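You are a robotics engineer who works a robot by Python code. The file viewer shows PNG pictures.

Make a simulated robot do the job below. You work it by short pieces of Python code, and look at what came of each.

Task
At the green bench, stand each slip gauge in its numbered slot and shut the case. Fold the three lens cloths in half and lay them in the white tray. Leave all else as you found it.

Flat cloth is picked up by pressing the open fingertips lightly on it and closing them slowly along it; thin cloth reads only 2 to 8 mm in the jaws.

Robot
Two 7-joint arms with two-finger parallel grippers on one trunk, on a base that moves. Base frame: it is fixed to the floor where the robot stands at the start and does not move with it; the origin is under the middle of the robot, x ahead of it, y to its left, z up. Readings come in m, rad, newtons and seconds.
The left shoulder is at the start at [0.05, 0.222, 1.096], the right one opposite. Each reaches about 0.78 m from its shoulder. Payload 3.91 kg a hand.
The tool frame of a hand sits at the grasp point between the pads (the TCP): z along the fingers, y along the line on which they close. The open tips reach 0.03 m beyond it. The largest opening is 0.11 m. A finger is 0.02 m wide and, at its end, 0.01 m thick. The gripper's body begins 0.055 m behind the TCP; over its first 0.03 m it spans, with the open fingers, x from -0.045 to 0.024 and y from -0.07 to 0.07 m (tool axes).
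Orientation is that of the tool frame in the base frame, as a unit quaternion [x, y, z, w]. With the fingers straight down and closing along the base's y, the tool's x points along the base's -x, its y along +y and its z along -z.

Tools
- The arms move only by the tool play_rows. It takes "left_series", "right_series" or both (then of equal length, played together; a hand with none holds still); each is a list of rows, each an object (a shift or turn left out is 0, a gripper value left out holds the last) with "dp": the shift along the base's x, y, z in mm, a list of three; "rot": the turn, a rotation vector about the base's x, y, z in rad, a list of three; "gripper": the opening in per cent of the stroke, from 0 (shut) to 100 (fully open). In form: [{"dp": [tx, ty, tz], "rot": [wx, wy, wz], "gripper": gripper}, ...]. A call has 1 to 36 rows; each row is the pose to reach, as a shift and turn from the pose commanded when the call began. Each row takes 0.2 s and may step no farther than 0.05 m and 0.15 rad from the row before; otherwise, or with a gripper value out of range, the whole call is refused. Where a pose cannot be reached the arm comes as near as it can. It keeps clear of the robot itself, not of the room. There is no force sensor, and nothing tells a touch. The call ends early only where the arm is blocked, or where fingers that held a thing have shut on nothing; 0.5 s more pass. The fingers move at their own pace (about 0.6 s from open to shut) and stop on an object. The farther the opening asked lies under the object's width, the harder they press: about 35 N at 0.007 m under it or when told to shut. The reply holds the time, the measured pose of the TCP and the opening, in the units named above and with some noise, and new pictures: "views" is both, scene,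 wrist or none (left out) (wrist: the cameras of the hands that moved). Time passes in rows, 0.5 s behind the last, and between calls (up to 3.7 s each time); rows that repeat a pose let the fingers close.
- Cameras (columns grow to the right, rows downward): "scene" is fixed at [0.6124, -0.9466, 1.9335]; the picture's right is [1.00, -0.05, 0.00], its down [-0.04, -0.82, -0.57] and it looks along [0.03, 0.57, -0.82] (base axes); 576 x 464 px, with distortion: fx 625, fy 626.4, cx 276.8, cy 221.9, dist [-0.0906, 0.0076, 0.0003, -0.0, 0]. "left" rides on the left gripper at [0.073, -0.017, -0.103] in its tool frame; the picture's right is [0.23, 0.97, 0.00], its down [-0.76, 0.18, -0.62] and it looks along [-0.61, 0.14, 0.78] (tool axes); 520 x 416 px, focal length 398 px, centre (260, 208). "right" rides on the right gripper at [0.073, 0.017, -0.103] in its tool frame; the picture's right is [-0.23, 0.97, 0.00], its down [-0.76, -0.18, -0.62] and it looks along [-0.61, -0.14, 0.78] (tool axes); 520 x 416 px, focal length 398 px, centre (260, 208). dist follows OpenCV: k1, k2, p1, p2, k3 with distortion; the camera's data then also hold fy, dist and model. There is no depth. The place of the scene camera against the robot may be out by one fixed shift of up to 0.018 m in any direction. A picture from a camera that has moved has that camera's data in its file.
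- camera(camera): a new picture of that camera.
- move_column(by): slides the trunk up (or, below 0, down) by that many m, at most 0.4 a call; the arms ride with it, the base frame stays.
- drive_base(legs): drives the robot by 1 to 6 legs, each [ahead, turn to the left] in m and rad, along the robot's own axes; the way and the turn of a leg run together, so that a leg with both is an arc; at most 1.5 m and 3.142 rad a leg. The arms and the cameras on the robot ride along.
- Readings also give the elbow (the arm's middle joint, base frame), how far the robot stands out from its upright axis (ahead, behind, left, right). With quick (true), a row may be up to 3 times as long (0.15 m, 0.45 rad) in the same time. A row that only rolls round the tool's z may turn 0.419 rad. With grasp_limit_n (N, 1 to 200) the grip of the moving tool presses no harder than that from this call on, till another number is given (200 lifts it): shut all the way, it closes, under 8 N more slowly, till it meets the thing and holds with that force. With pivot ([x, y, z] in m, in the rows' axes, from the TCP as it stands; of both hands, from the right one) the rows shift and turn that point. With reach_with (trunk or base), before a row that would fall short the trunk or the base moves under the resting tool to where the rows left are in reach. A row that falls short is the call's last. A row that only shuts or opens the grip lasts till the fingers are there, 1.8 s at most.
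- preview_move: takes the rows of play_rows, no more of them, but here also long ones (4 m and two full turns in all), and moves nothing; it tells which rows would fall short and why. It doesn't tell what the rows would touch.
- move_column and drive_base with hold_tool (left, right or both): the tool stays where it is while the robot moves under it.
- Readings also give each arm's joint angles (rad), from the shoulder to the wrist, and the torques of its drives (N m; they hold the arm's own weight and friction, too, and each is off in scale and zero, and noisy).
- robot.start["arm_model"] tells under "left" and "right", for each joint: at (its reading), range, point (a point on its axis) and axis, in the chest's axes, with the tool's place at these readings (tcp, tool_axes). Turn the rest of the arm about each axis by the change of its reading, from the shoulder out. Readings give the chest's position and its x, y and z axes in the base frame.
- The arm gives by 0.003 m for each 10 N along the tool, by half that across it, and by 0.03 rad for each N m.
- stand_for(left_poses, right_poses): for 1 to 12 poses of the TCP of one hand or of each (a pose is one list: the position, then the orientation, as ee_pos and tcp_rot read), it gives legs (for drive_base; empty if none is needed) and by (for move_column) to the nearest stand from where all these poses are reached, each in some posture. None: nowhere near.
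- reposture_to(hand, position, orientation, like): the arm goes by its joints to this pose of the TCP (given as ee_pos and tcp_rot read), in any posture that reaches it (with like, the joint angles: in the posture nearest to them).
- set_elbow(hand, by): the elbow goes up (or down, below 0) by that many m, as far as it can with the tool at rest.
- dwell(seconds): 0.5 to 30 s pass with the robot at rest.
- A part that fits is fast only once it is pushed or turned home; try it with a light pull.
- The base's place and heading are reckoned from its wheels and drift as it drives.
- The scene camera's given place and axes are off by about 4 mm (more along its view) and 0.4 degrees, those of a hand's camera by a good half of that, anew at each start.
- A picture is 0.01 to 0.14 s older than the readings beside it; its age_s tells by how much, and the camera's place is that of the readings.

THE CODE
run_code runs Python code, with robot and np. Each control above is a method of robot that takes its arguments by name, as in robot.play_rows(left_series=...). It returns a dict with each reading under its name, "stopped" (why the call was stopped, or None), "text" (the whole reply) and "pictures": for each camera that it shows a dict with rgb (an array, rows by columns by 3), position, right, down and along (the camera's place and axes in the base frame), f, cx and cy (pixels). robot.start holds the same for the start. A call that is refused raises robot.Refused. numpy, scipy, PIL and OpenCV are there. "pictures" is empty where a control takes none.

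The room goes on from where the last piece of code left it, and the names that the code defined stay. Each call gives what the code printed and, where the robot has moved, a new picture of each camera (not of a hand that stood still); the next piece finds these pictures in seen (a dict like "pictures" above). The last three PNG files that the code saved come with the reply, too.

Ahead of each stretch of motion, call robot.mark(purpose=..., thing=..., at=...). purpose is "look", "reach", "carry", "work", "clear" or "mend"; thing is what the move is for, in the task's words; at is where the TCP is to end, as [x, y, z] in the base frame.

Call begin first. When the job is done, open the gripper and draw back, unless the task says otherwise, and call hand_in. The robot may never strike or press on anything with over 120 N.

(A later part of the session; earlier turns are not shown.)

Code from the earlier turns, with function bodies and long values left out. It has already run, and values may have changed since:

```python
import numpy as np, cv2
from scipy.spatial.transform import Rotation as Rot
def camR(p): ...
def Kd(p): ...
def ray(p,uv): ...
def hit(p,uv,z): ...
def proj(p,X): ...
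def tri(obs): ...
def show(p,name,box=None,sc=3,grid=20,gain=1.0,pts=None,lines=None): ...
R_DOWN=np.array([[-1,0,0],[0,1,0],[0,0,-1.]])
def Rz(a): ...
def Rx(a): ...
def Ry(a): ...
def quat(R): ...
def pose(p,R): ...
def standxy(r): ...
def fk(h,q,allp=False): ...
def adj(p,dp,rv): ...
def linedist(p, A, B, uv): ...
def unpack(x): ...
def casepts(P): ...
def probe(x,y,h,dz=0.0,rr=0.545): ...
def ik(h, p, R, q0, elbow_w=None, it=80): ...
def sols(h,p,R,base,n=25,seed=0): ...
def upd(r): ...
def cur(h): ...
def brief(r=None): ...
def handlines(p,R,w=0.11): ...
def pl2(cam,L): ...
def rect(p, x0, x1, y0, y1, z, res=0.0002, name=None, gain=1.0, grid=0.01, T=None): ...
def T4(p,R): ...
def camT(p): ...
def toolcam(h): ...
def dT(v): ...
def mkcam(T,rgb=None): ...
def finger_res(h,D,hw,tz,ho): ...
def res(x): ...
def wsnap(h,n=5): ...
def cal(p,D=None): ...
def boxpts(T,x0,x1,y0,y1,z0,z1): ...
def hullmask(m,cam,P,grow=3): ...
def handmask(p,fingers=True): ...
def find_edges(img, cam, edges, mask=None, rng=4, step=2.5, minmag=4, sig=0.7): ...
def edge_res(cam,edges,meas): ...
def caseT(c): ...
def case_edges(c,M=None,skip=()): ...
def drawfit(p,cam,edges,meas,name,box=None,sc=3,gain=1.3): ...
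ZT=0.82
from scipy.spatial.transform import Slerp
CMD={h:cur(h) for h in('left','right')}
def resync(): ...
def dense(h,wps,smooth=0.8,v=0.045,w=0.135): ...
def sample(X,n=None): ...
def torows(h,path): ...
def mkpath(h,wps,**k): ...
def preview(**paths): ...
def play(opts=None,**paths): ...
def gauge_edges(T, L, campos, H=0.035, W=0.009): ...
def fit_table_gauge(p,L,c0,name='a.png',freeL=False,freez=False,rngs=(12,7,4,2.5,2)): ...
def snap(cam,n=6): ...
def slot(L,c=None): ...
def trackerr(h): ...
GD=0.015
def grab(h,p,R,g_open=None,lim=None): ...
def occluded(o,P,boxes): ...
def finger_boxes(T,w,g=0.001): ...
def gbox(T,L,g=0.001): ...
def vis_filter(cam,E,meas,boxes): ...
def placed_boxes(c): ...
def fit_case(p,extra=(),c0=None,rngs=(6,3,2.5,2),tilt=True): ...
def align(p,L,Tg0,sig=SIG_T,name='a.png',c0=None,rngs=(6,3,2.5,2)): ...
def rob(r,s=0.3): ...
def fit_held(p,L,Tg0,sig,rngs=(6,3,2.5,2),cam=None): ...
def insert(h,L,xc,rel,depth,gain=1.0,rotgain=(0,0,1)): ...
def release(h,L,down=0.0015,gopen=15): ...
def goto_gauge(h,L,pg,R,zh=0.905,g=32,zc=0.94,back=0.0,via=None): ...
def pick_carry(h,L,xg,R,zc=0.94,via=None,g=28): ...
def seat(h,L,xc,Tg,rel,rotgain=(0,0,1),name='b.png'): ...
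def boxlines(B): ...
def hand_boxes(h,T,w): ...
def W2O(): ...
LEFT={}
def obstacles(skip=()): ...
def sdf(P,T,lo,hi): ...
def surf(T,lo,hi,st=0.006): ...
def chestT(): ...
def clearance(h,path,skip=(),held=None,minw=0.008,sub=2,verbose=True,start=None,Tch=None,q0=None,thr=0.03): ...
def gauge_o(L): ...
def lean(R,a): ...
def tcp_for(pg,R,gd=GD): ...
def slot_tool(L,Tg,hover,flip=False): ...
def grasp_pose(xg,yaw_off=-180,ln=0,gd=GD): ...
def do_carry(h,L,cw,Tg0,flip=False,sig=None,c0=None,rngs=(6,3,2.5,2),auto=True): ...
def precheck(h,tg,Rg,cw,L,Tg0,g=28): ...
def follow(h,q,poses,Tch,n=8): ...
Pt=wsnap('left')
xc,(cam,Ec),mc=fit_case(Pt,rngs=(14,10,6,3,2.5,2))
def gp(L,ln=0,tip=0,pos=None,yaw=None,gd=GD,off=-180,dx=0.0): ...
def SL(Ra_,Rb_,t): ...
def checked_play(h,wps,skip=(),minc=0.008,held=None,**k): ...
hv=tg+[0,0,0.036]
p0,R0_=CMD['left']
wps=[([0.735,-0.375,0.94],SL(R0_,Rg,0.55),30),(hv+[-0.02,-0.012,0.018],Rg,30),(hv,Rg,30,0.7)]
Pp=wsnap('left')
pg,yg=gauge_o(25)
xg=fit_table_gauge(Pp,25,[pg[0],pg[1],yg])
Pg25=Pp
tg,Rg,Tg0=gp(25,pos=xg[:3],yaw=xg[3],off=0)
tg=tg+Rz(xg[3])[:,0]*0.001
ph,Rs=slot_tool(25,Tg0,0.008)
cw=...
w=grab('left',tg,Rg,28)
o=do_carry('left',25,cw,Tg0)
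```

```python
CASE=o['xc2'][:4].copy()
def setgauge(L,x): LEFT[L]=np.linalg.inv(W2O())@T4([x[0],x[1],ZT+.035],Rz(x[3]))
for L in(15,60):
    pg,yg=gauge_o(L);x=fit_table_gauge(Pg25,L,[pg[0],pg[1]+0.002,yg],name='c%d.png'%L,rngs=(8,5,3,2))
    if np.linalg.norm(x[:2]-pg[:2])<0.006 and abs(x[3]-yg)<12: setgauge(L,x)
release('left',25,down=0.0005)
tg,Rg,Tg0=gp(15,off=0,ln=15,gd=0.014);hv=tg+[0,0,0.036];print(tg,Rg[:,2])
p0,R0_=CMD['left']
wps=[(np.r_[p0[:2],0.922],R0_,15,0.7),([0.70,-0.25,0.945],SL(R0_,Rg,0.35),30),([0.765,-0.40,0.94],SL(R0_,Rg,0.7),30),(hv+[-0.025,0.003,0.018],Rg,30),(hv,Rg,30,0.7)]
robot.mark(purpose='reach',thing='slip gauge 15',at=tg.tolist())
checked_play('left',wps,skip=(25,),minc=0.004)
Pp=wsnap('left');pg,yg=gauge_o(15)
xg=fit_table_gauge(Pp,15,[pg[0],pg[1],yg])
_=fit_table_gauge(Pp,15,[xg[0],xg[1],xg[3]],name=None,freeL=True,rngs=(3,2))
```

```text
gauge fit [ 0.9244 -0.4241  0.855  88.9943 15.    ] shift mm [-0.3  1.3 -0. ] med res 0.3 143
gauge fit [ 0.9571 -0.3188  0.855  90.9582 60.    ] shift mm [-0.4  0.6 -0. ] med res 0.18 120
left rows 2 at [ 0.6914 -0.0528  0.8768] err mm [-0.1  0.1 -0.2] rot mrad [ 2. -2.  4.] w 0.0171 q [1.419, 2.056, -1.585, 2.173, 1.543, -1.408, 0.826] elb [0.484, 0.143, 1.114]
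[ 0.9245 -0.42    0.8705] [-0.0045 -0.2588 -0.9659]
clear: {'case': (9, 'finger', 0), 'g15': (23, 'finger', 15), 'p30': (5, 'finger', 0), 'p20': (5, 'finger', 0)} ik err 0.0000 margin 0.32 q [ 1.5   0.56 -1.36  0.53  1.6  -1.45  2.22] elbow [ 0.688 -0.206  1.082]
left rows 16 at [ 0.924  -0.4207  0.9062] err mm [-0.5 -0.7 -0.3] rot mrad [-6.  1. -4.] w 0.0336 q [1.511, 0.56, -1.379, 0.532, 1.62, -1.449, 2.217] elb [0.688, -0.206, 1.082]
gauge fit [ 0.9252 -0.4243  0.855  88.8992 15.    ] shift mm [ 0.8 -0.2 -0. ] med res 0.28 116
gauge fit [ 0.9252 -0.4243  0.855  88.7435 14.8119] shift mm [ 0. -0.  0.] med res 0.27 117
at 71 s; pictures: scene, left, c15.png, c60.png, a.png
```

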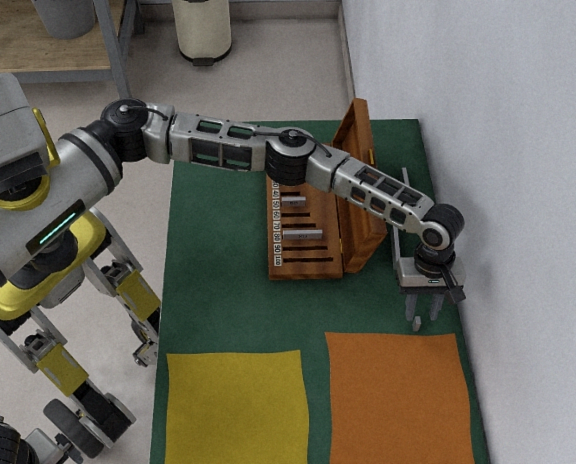

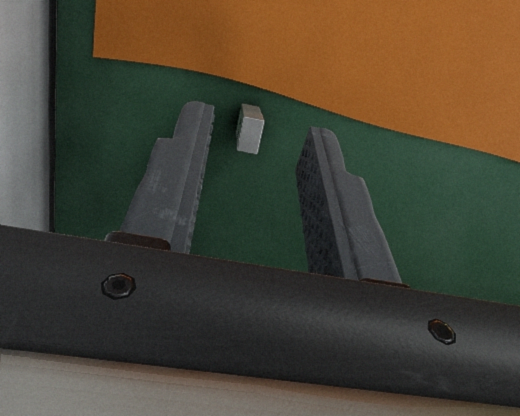

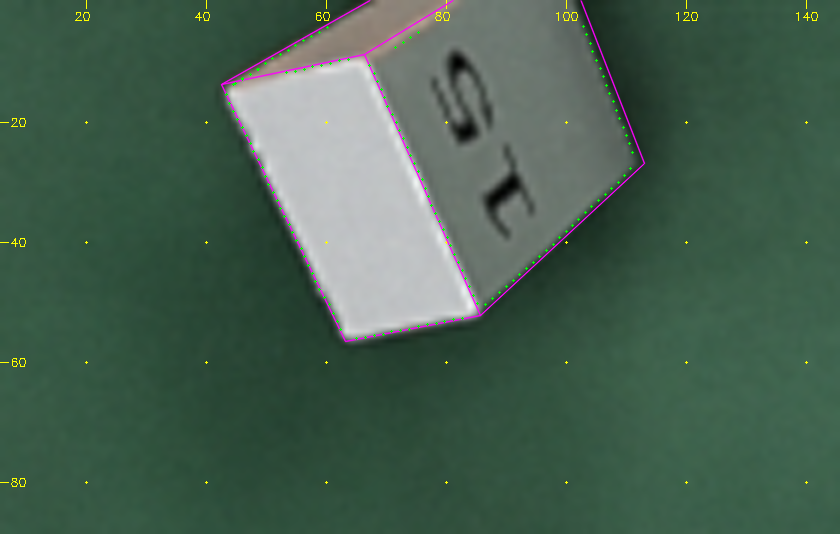

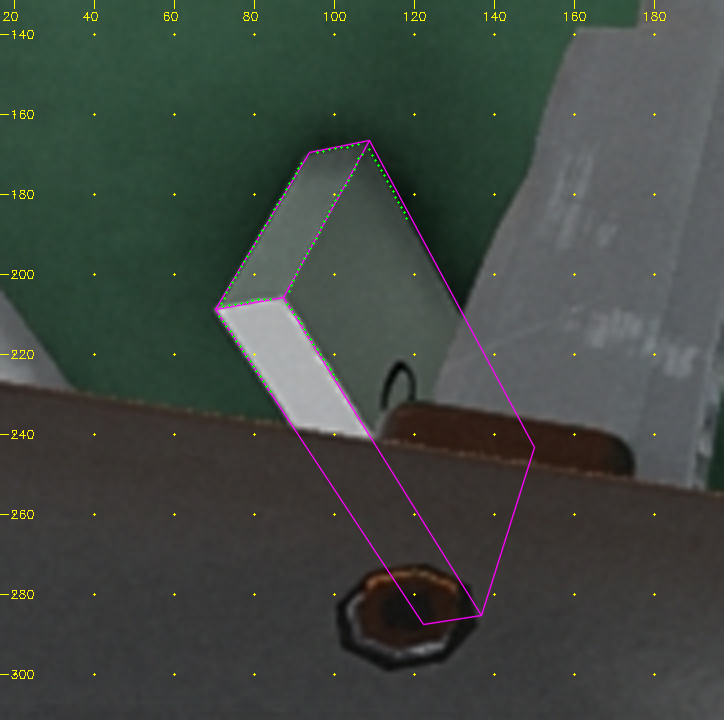

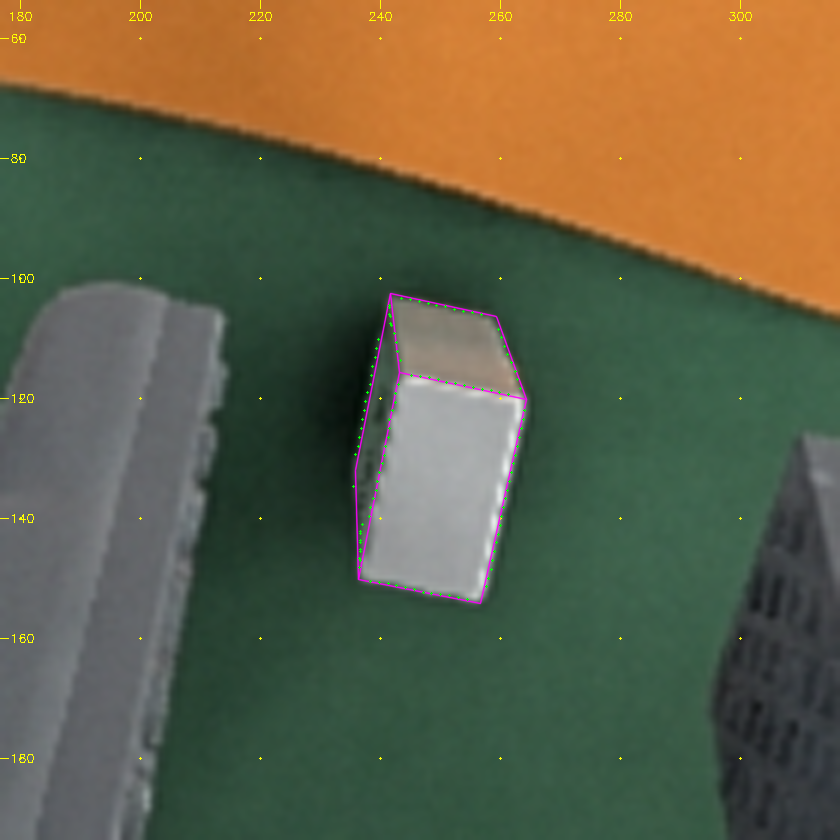

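```python
Pg15=Pp
print('back edge',hit(cal(Pp),[(55.5,5),(55,120),(54.5,225)],.82))
tg,Rg,Tg0=gp(15,pos=xg[:3],yaw=xg[3],off=0,ln=15,gd=0.014)
ph,Rs=slot_tool(15,Tg0,0.008)
cw=[(tg+[-0.002,0,0.05],Rg,0,0.7),([0.77,-0.40,0.94],SL(Rg,Rs,0.25),0),([0.68,-0.27,0.945],SL(Rg,Rs,0.65),0),(ph+[-0.003,-0.01,0.037],Rs,0),(ph,Rs,0,0.6)]
assert precheck('left',tg,Rg,cw,15,Tg0)>0.005
w=grab('left',tg,Rg,28); assert 0.005<w<0.0105
o=do_carry('left',15,cw,Tg0)
```

```text
back edge [[ 1.0176 -0.4579  0.82  ]
 [ 1.0179 -0.4065  0.82  ]
 [ 1.0182 -0.3484  0.82  ]]
clear: {'lid': (27, 'fore', 0), 'bench': (19, 'finger', 0)} ik err 0.0000 margin 0.46 q [ 1.45  0.54 -1.38  0.49  1.62 -1.39  2.19] elbow [ 0.686 -0.211  1.065]
clear: {'case': (8, 'held', 18), 'bench': (4, 'held', 0), 'p50': (29, 'held', 13), 'p30': (28, 'held', 14), 'p20': (12, 'finger', 18), 'p25': (27, 'held', 15)} ik err 0.0000 margin 0.22 q [ 1.4   2.04 -1.5   1.91  1.76 -1.68  0.56] elbow [0.489 0.141 1.115]
left rows 4 at [ 0.9262 -0.4192  0.87  ] err mm [ 0.4  0.3 -0.5] rot mrad [-3.  2. -1.] w 0.0077 q [1.447, 0.539, -1.363, 0.487, 1.613, -1.391, 2.178] elb [0.686, -0.211, 1.065]
left rows 19 at [0.6908 0.0033 0.9008] err mm [-0.2  0.3 -0.3] rot mrad [-0.  3. -5.] w 0.0077 q [1.358, 2.042, -1.485, 1.904, 1.766, -1.667, 0.553] elb [0.489, 0.14, 1.12]
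  (picture changed while standing: [0, 0, 0, 23469] )
case fit [ 0.6772 -0.1368  0.8428 -0.5494  0.0002  0.0001] shift [-0.1  0.1  0.1] med 0.11 319
held fit mm [-0.34  0.19  0.  ] deg [ 0.01  0.15 -0.  ] med 0.19 39
gauge bottom in slot frame mm [-0.16  0.49  7.57] rot deg [ 0.03  0.32 -0.34]
left rows 5 at [0.691  0.0023 0.878 ] err mm [-0.1 -0.2 -0.3] rot mrad [-1.  3. -1.] w 0.0077 q [1.34, 2.028, -1.55, 1.897, 1.751, -1.587, 0.557] elb [0.494, 0.139, 1.12]
dtorque [ 0.1 -0.8  0.5 -0.6  0.  -0.1 -0. ]
case fit [ 0.6772 -0.1369  0.8427 -0.5408  0.0004  0.0001] shift [-0.  -0.1 -0.1] med 0.1 301
bottom (as held before) mm [  0.1  -0.6 -15.2]
at 78 s; pictures: scene, left, a.png, b.png
```

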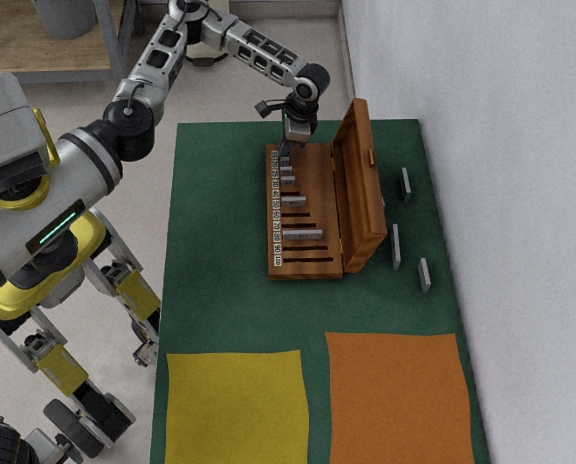

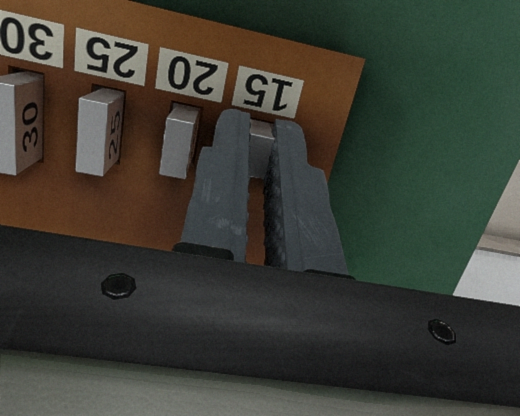

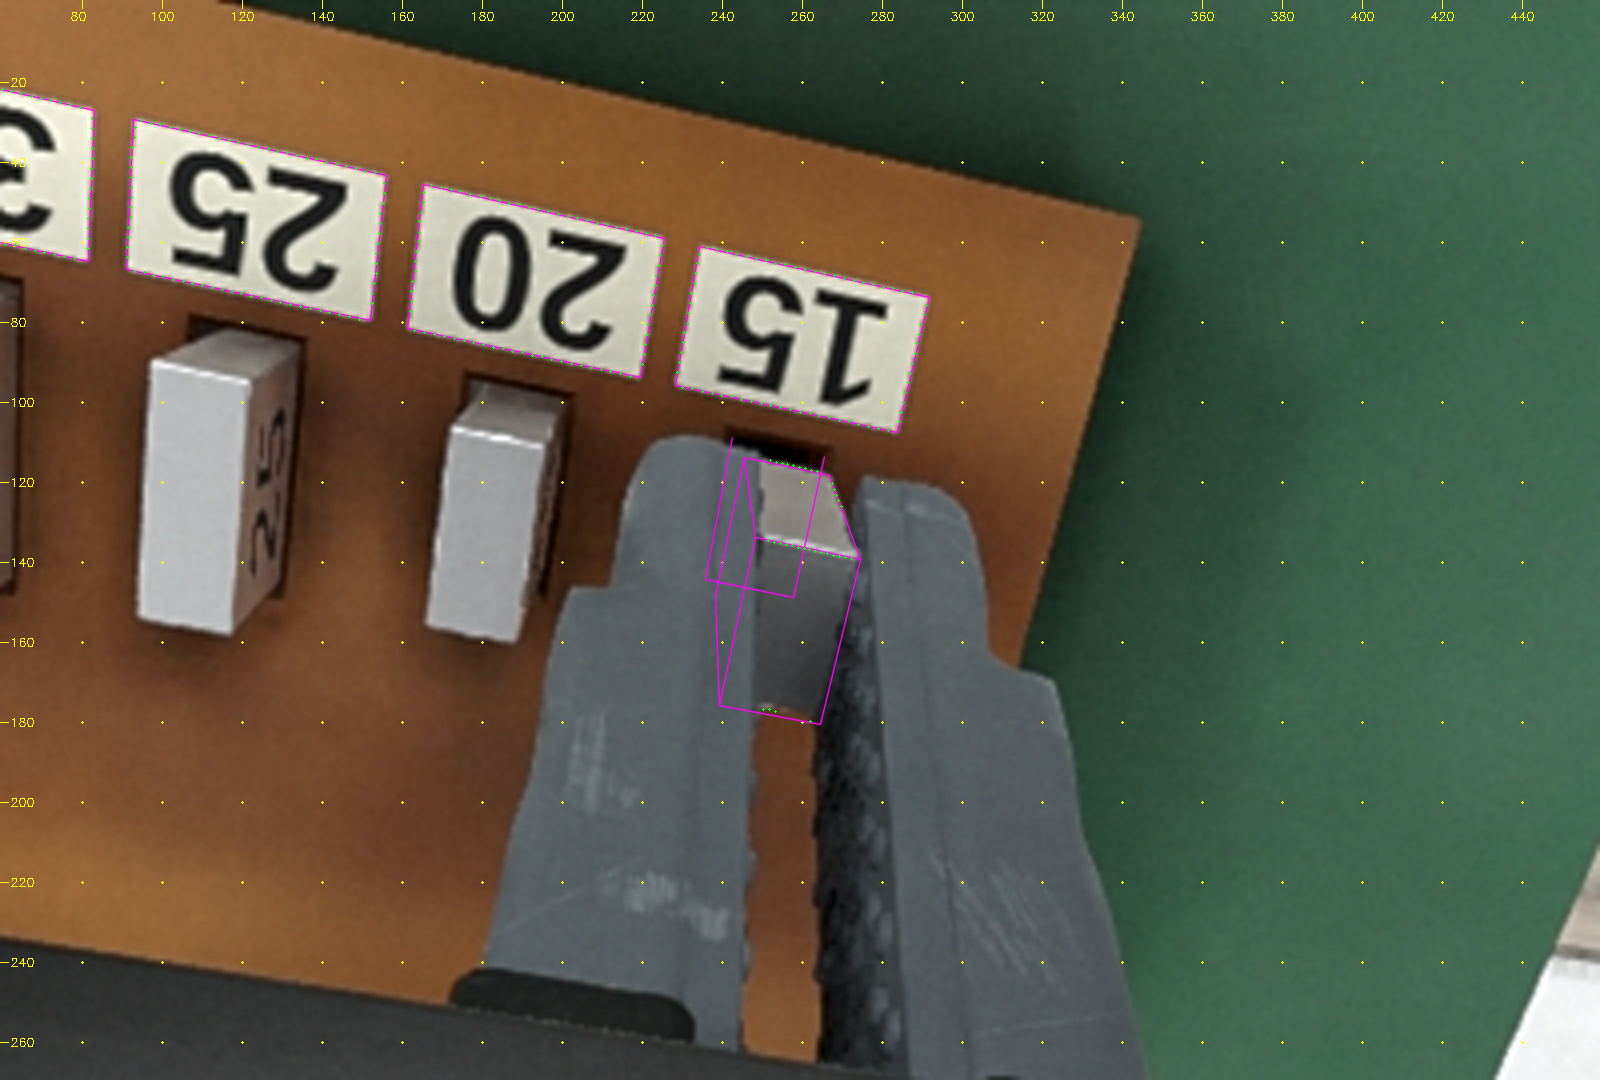

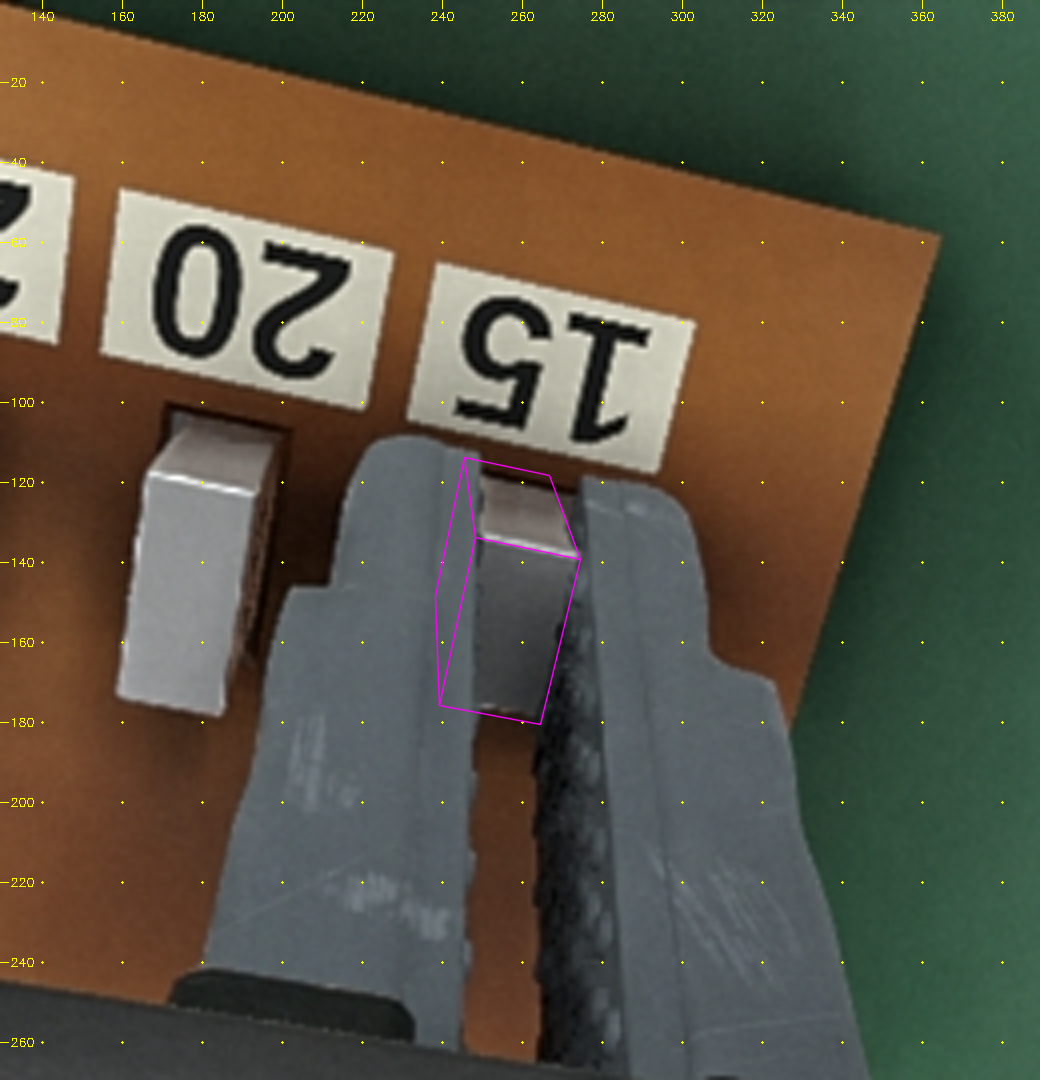

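```python
CASE=o['xc2'][:4].copy()
release('left',15,down=0.0003)
tg,Rg,Tg0=gp(70,tip=2);print(tg,Rg[:,2])
p0,R0_=CMD['left'];Rm=Rz(-90)@Rx(8)@R_DOWN
wps=[(np.r_[p0[:2],0.922],R0_,15,0.7),([0.76,0.08,0.97],SL(R0_,Rm,0.55),40),([0.85,0.10,0.995],Rm,55),([0.91,0.07,0.995],Rm,55)]
robot.mark(purpose='reach',thing='slip gauge 70',at=tg.tolist())
checked_play('left',wps,skip=(15,),minc=0.004)
Pb=wsnap('left');show(Pb,'a.png',(100,0,460,300),4,gain=1.5)
```

```text
left rows 2 at [0.691  0.0022 0.878 ] err mm [-0.1 -0.3 -0. ] rot mrad [-1.  3. -1.] w 0.0168 q [1.34, 2.028, -1.548, 1.897, 1.751, -1.587, 0.557] elb [0.494, 0.139, 1.12]
[ 0.9518 -0.0901  0.87  ] [ 0.0349  0.     -0.9994]
clear: {'case': (8, 'finger', 0), 'lid': (26, 'finger', 16), 'p20': (4, 'finger', 0), 'p25': (28, 'finger', 0)} ik err 0.0000 margin 0.23 q [ 1.43  1.56 -1.06  0.96  1.34 -1.74 -1.5 ] elbow [0.607 0.07  1.101]
left rows 17 at [0.9101 0.0693 0.9951] err mm [ 0.1 -0.7  0.1] rot mrad [-1.  2. -0.] w 0.0588 q [1.351, 1.564, -0.976, 0.96, 1.34, -1.737, -1.501] elb [0.607, 0.07, 1.102]
at 83 s; pictures: scene, left, a.png
```

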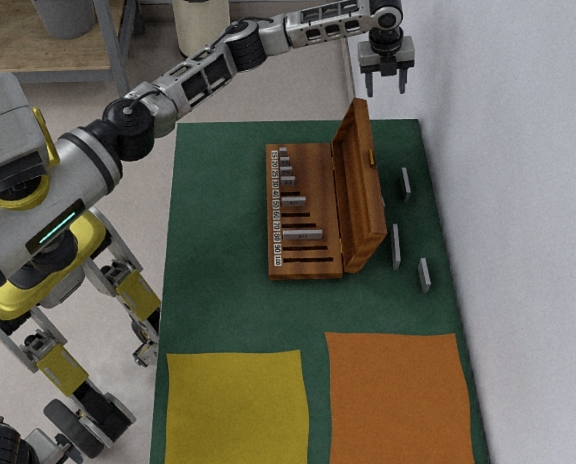

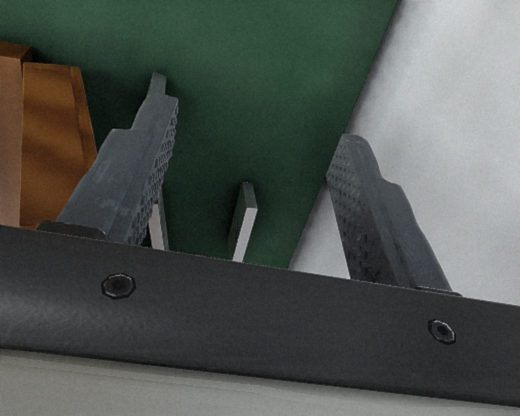

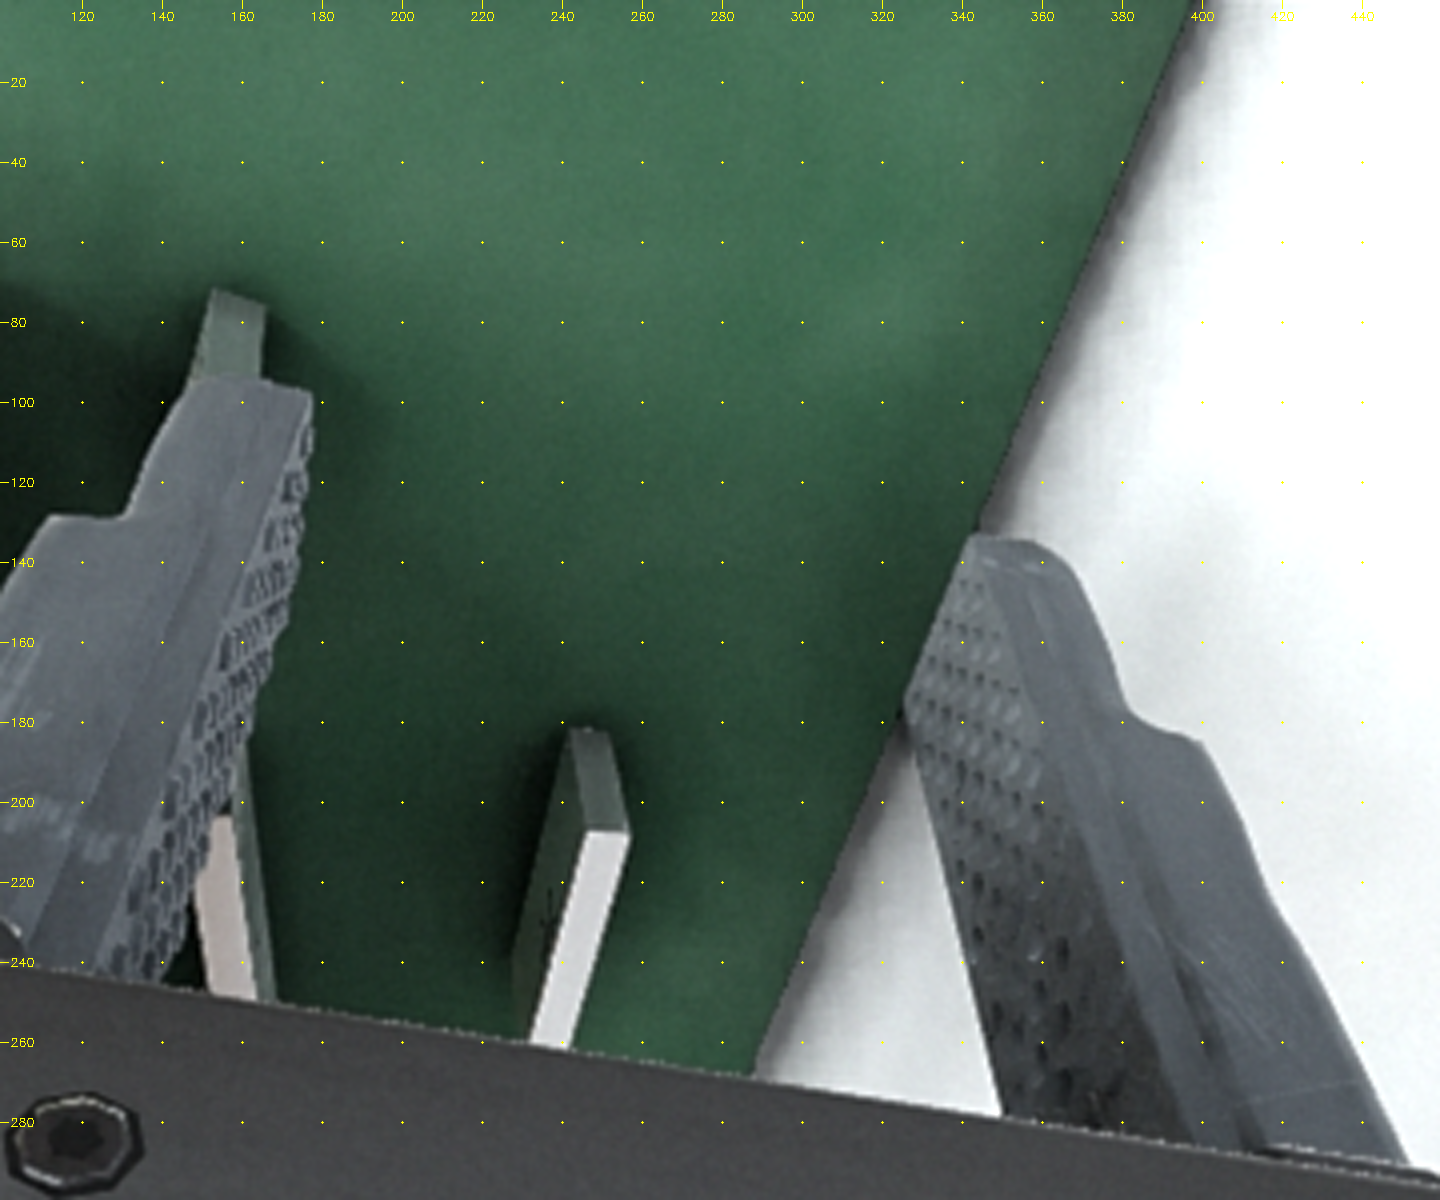

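```python
cam=cal(Pb)
h2=hit(cam,[(152.7,71.7),(166,76)],.82);print('hid2',h2,np.degrees(np.arctan2(*(h2[1]-h2[0])[1::-1]))+90)
h1=hit(cam,[(157.2,203.2),(163.3,249.3),(153,248),(148.5,219)],.855);print('hid1',h1)
print('hid1 other end',(W2O()@[0.8951,-0.168,0.855,1])[:3])
print('back edge',hit(cam,[(396,2),(346,124),(288,267)],.82))
pg,yg=gauge_o(70);x=fit_table_gauge(Pb,70,[pg[0],pg[1],yg],name='b.png',rngs=(6,4,3,2))
```

```text
hid2 [[0.8701 0.0305 0.82  ]
 [0.879  0.0291 0.82  ]] 80.76642217682524
hid1 [[ 0.8808 -0.0552  0.855 ]
 [ 0.8889 -0.1037  0.855 ]
 [ 0.8806 -0.103   0.855 ]
 [ 0.8754 -0.0716  0.855 ]]
hid1 other end [ 0.8974 -0.1586  0.8551]
back edge [[ 1.021   0.1046  0.82  ]
 [ 1.0202  0.0143  0.82  ]
 [ 1.0193 -0.1549  0.82  ]]
gauge fit [ 0.9528 -0.0864  0.855  89.9791 70.    ] shift mm [-0.7  3.6  0. ] med res 0.09 147
at 83 s; pictures: b.png
```

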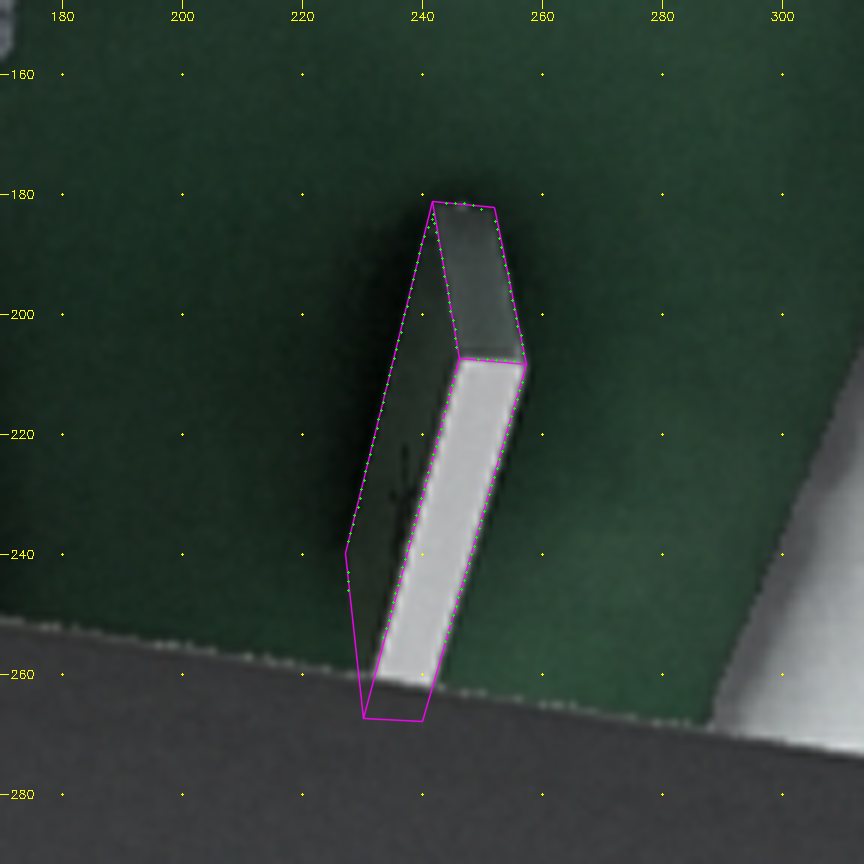

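```python
setgauge(70,x);setgauge(100,[0.8846,-0.1053,0,99.5]);setgauge(40,[0.8713,0.010,0,81])
WALLGAP=0.0
tg,Rg,Tg0=gp(70,tip=3);hv=tg+[0,0.006,0.036]
p0,R0_=CMD['left']
wps=[([0.945,0.0,0.96],Rm,32),(hv+[0,0.012,0.018],Rg,30),(hv,Rg,30,0.7)]
checked_play('left',wps)
Pp=wsnap('left');pg,yg=gauge_o(70)
xg=fit_table_gauge(Pp,70,[pg[0],pg[1],yg])
_=fit_table_gauge(Pp,70,[xg[0],xg[1],xg[3]],name=None,freeL=True,rngs=(3,2))
pg,yg=gauge_o(100);x100=fit_table_gauge(Pp,100,[pg[0],pg[1],yg],name='b.png',rngs=(8,5,3,2))
```

```text
clear: {'lid': (16, 'finger', 1), 'wall': (14, 'body', 5), 'g70': (24, 'finger', 5)} ik err 0.0000 margin 0.28 q [ 1.26  1.23 -1.05  0.88  1.33 -1.63 -1.25] elbow [ 0.662 -0.008  1.069]
left rows 6 at [ 0.9504 -0.0807  0.9058] err mm [ 0.2 -0.3 -0.1] rot mrad [4. 0. 2.] w 0.0347 q [1.285, 1.234, -1.098, 0.885, 1.347, -1.618, -1.241] elb [0.662, -0.007, 1.072]
gauge fit [ 0.9535 -0.088   0.855  89.9966 70.    ] shift mm [ 0.7 -1.5 -0. ] med res 0.15 369
gauge fit [ 0.9535 -0.0876  0.855  89.9731 69.11  ] shift mm [-0.   0.4 -0. ] med res 0.13 371
gauge fit [  0.8857  -0.1071   0.855   99.6415 100.    ] shift mm [ 1.1 -1.8 -0. ] med res 0.22 398
at 85 s; pictures: scene, left, a.png, b.png
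```

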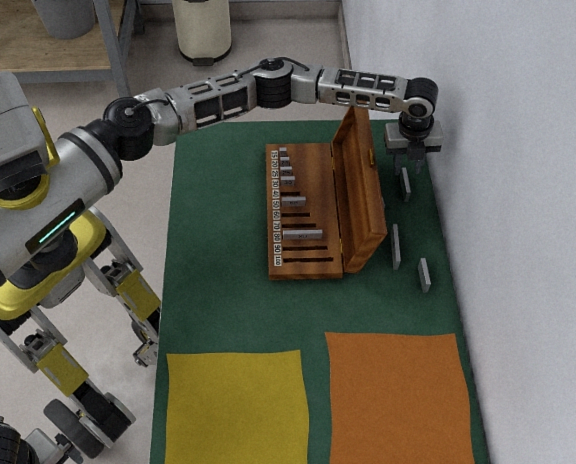

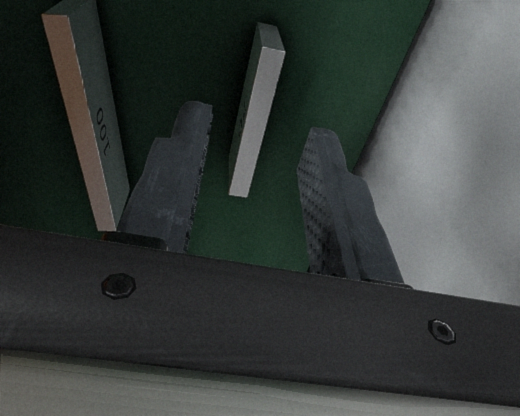

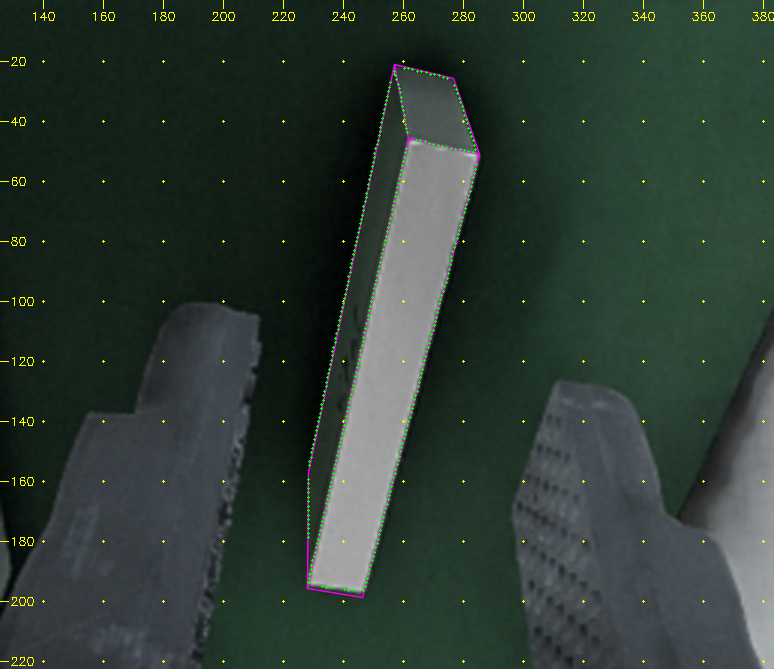

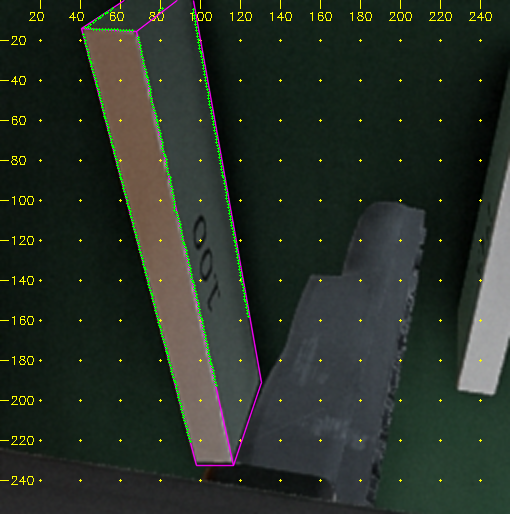

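```python
setgauge(100,x100)
tg,Rg,Tg0=gp(70,pos=xg[:3],yaw=xg[3],tip=3)
ph,Rs=slot_tool(70,Tg0,0.008)
Rt=Ry(-10)@Rg
cw=[(tg+[-0.002,0,0.05],Rg,0,0.7),([0.94,-0.08,1.0],Ry(-4)@Rg,0),([0.905,-0.08,1.06],Rt,0),([0.83,-0.085,1.068],SL(Rt,Rs,0.15),0),([0.745,-0.12,1.05],SL(Rt,Rs,0.5),0),(ph+[0,0.005,0.05],Rs,0),(ph,Rs,0,0.6)]
c=precheck('left',tg,Rg,cw,70,Tg0);assert c>0.005
print(preview(left=[(tg,Rg,28)]+mkpath('left',[(tg,Rg,0)]+cw)))
```

```text
clear: {'lid': (25, 'body', 0), 'bench': (19, 'finger', 0), 'wall': (13, 'body', 0)} ik err 0.0000 margin 0.41 q [ 1.2   1.22 -1.11  0.87  1.38 -1.53 -1.23] elbow [ 0.663 -0.011  1.061]
clear: {'case': (8, 'held', 19), 'lid': (23, 'body', 2), 'latch': (15, 'held', 7), 'bench': (5, 'held', 0), 'wall': (13, 'body', 0), 'p80': (13, 'finger', 19)} ik err 0.0000 margin 0.01 q [ 1.12  1.59 -1.14  2.13  1.57 -1.55  1.24] elbow [0.603 0.074 1.098]
every row is in reach
at 85 s; pictures: scene
```

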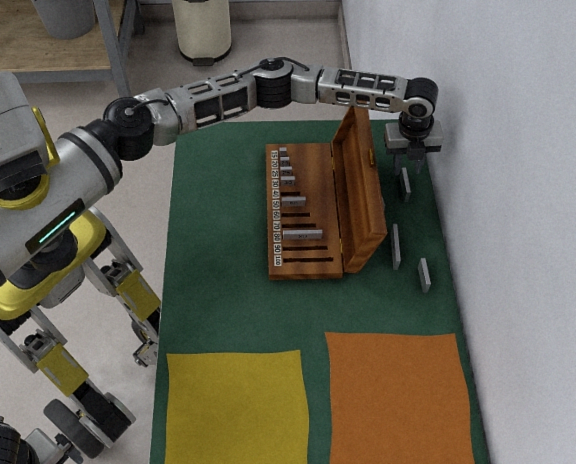

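```python
Rt=Ry(-14)@Rg;Rs_t=Ry(-16)@Rs
cw=[(tg+[-0.002,0,0.05],Rg,0,0.7),([0.94,-0.075,1.0],Ry(-5)@Rg,0),([0.905,-0.065,1.06],Rt,0),([0.83,-0.07,1.068],SL(Rt,Rs_t,0.2),0),([0.75,-0.11,1.045],SL(Rt,Rs_t,0.55),0),(ph+[0,0.005,0.05],Rs,0),(ph,Rs,0,0.6)]
c=precheck('left',tg,Rg,cw,70,Tg0);assert c>0.005
w=grab('left',tg,Rg,28); assert 0.005<w<0.0105
Pg=wsnap('left')
o=do_carry('left',70,cw,Tg0)
```

```text
clear: {'lid': (25, 'body', 0), 'bench': (19, 'finger', 0), 'wall': (13, 'body', 0)} ik err 0.0000 margin 0.41 q [ 1.2   1.22 -1.11  0.87  1.38 -1.53 -1.23] elbow [ 0.663 -0.011  1.061]
clear: {'case': (8, 'held', 20), 'lid': (24, 'body', 2), 'latch': (21, 'held', 8), 'bench': (4, 'held', 0), 'wall': (13, 'body', 0), 'p80': (13, 'finger', 20)} ik err 0.0000 margin 0.15 q [ 1.27  1.59 -1.29  2.13  1.56 -1.55  1.24] elbow [0.603 0.074 1.097]
left rows 4 at [ 0.9507 -0.0878  0.8699] err mm [-0.  -0.1 -0. ] rot mrad [1. 0. 0.] w 0.0084 q [1.196, 1.216, -1.098, 0.876, 1.379, -1.531, -1.23] elb [0.663, -0.01, 1.06]
left rows 21 at [ 0.712  -0.1939  0.9   ] err mm [-0.1 -0.7 -0.7] rot mrad [ 4.  4. -5.] w 0.0084 q [1.208, 1.585, -1.227, 2.128, 1.566, -1.555, 1.243] elb [0.604, 0.073, 1.096]
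case fit [ 0.6776 -0.1368  0.8425 -0.6474  0.003   0.0001] shift [ 0.4  0.1 -0.2] med 0.1 685
held fit mm [ 0.99  0.09 -0.02] deg [-0.08 -0.03 -0.13] med 0.07 248
gauge bottom in slot frame mm [ 0.68 -0.53  7.29] rot deg [ 0.27  0.13 -0.24]
left rows 5 at [ 0.7117 -0.1931  0.878 ] err mm [ 0.2 -0.4 -0.2] rot mrad [ 4.  4. -1.] w 0.0084 q [1.162, 1.583, -1.262, 2.124, 1.525, -1.489, 1.25] elb [0.604, 0.073, 1.094]
dtorque [ 0.   0.2  0.2 -0.2 -0.1  0.   0. ]
case fit [ 0.6774 -0.1367  0.8427 -0.6597  0.0029  0.0001] shift [-0.2  0.1  0.2] med 0.11 747
bottom (as held before) mm [  0.4   0.2 -14.7]
at 92 s; pictures: scene, left, a.png, b.png
```

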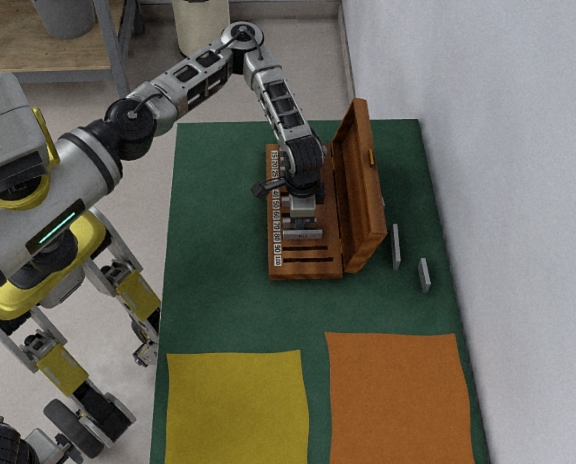

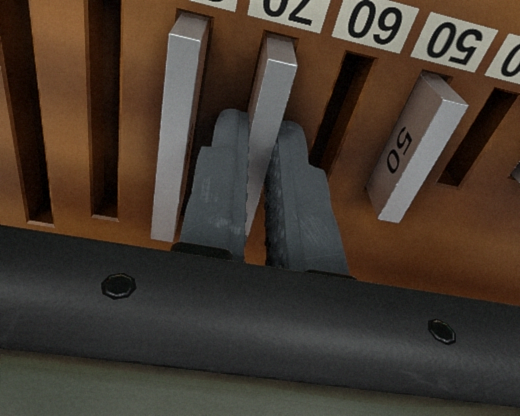

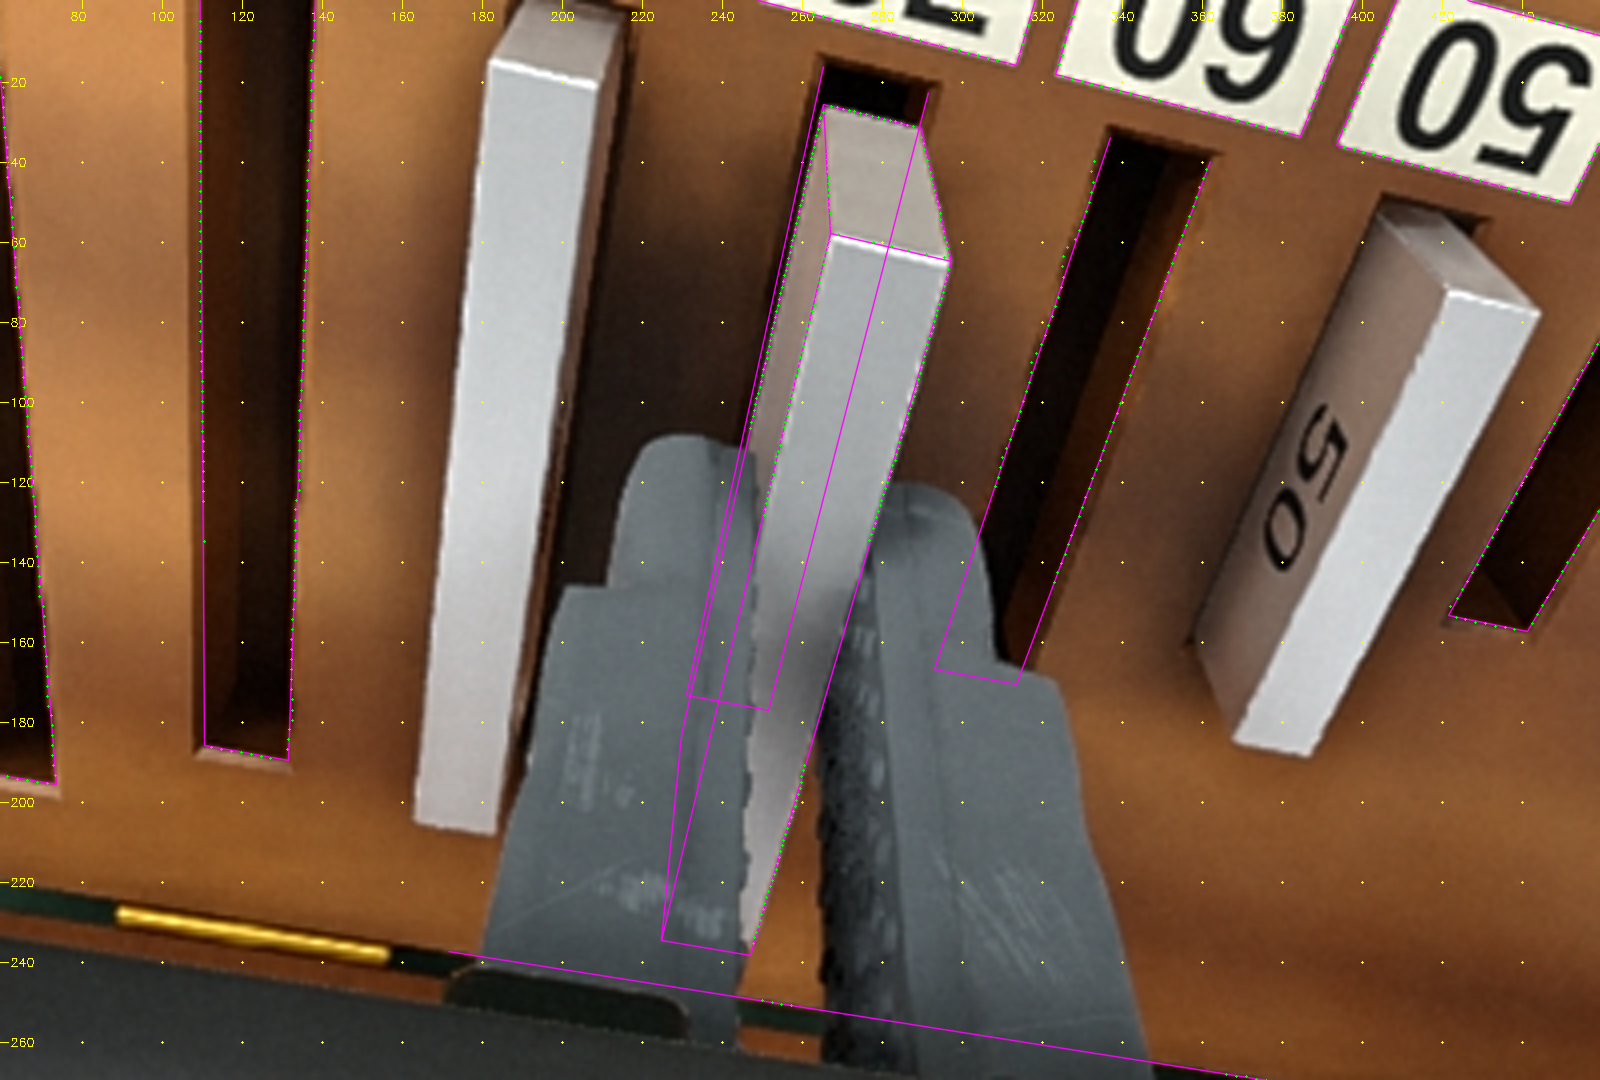

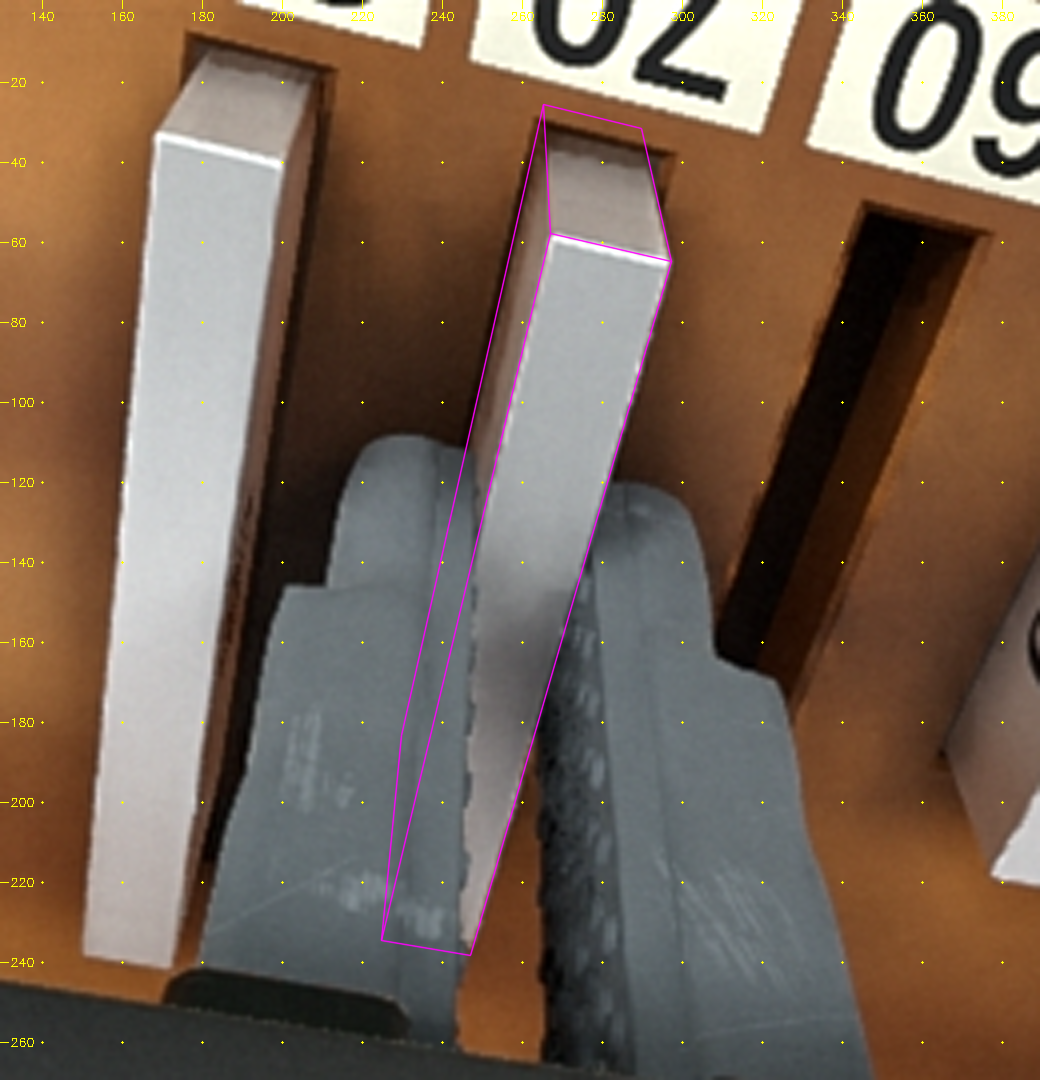

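```python
CASE=o['xc2'][:4].copy()
release('left',70,down=0.0005)
tg,Rg,Tg0=gp(60,off=0,tip=-5);hv=tg+[0,-0.004,0.036];print(tg,Rg[:,2])
p0,R0_=CMD['left']
wps=[(np.r_[p0[:2],0.922],R0_,15,0.7),([0.725,-0.32,0.942],SL(R0_,Rg,0.4),30),([0.79,-0.395,0.94],SL(R0_,Rg,0.85),30),([0.89,-0.39,0.935],Ry(-5)@Rg,30),(hv+[-0.006,-0.012,0.018],Rg,30),(hv,Rg,30,0.7)]
robot.mark(purpose='reach',thing='slip gauge 60',at=tg.tolist())
checked_play('left',wps,skip=(70,),minc=0.004)
Pp=wsnap('left');pg,yg=gauge_o(60)
xg=fit_table_gauge(Pp,60,[pg[0],pg[1],yg])
_=fit_table_gauge(Pp,60,[xg[0],xg[1],xg[3]],name=None,freeL=True,rngs=(3,2))
pg,yg=gauge_o(90);x90=fit_table_gauge(Pp,90,[pg[0],pg[1]+0.002,yg],name='b.png',rngs=(8,5,3,2))
```

```text
left rows 2 at [ 0.7118 -0.1931  0.878 ] err mm [ 0.3 -0.4  0.3] rot mrad [ 4.  4. -1.] w 0.0164 q [1.161, 1.583, -1.262, 2.124, 1.524, -1.487, 1.25] elb [0.604, 0.073, 1.094]
[ 0.9528 -0.3188  0.8698] [ 0.0871  0.0014 -0.9962]
clear: {'case': (10, 'finger', 0), 'lid': (16, 'body', 16), 'wall': (11, 'body', 17), 'g60': (24, 'finger', 17), 'p50': (29, 'finger', 0), 'p80': (5, 'finger', 0)} ik err 0.0000 margin 0.22 q [ 1.46  0.69 -1.22  0.64  1.24 -1.59  2.22] elbow [ 0.694 -0.168  1.074]
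left rows 18 at [ 0.9526 -0.323   0.9052] err mm [-0.2 -0.2 -0.6] rot mrad [ 4.  4. -3.] w 0.0325 q [1.473, 0.684, -1.272, 0.632, 1.279, -1.583, 2.22] elb [0.694, -0.169, 1.077]
gauge fit [ 0.9579 -0.3185  0.855  91.1554 60.    ] shift mm [ 0.7  0.2 -0. ] med res 0.13 241
gauge fit [ 0.9579 -0.3188  0.855  91.1564 59.4391] shift mm [ 0.  -0.2  0. ] med res 0.14 240
gauge fit [ 0.9098 -0.2498  0.855  85.4867 90.    ] shift mm [ 0.9 -1.1  0. ] med res 0.07 21
at 97 s; pictures: scene, left, a.png, b.png
```

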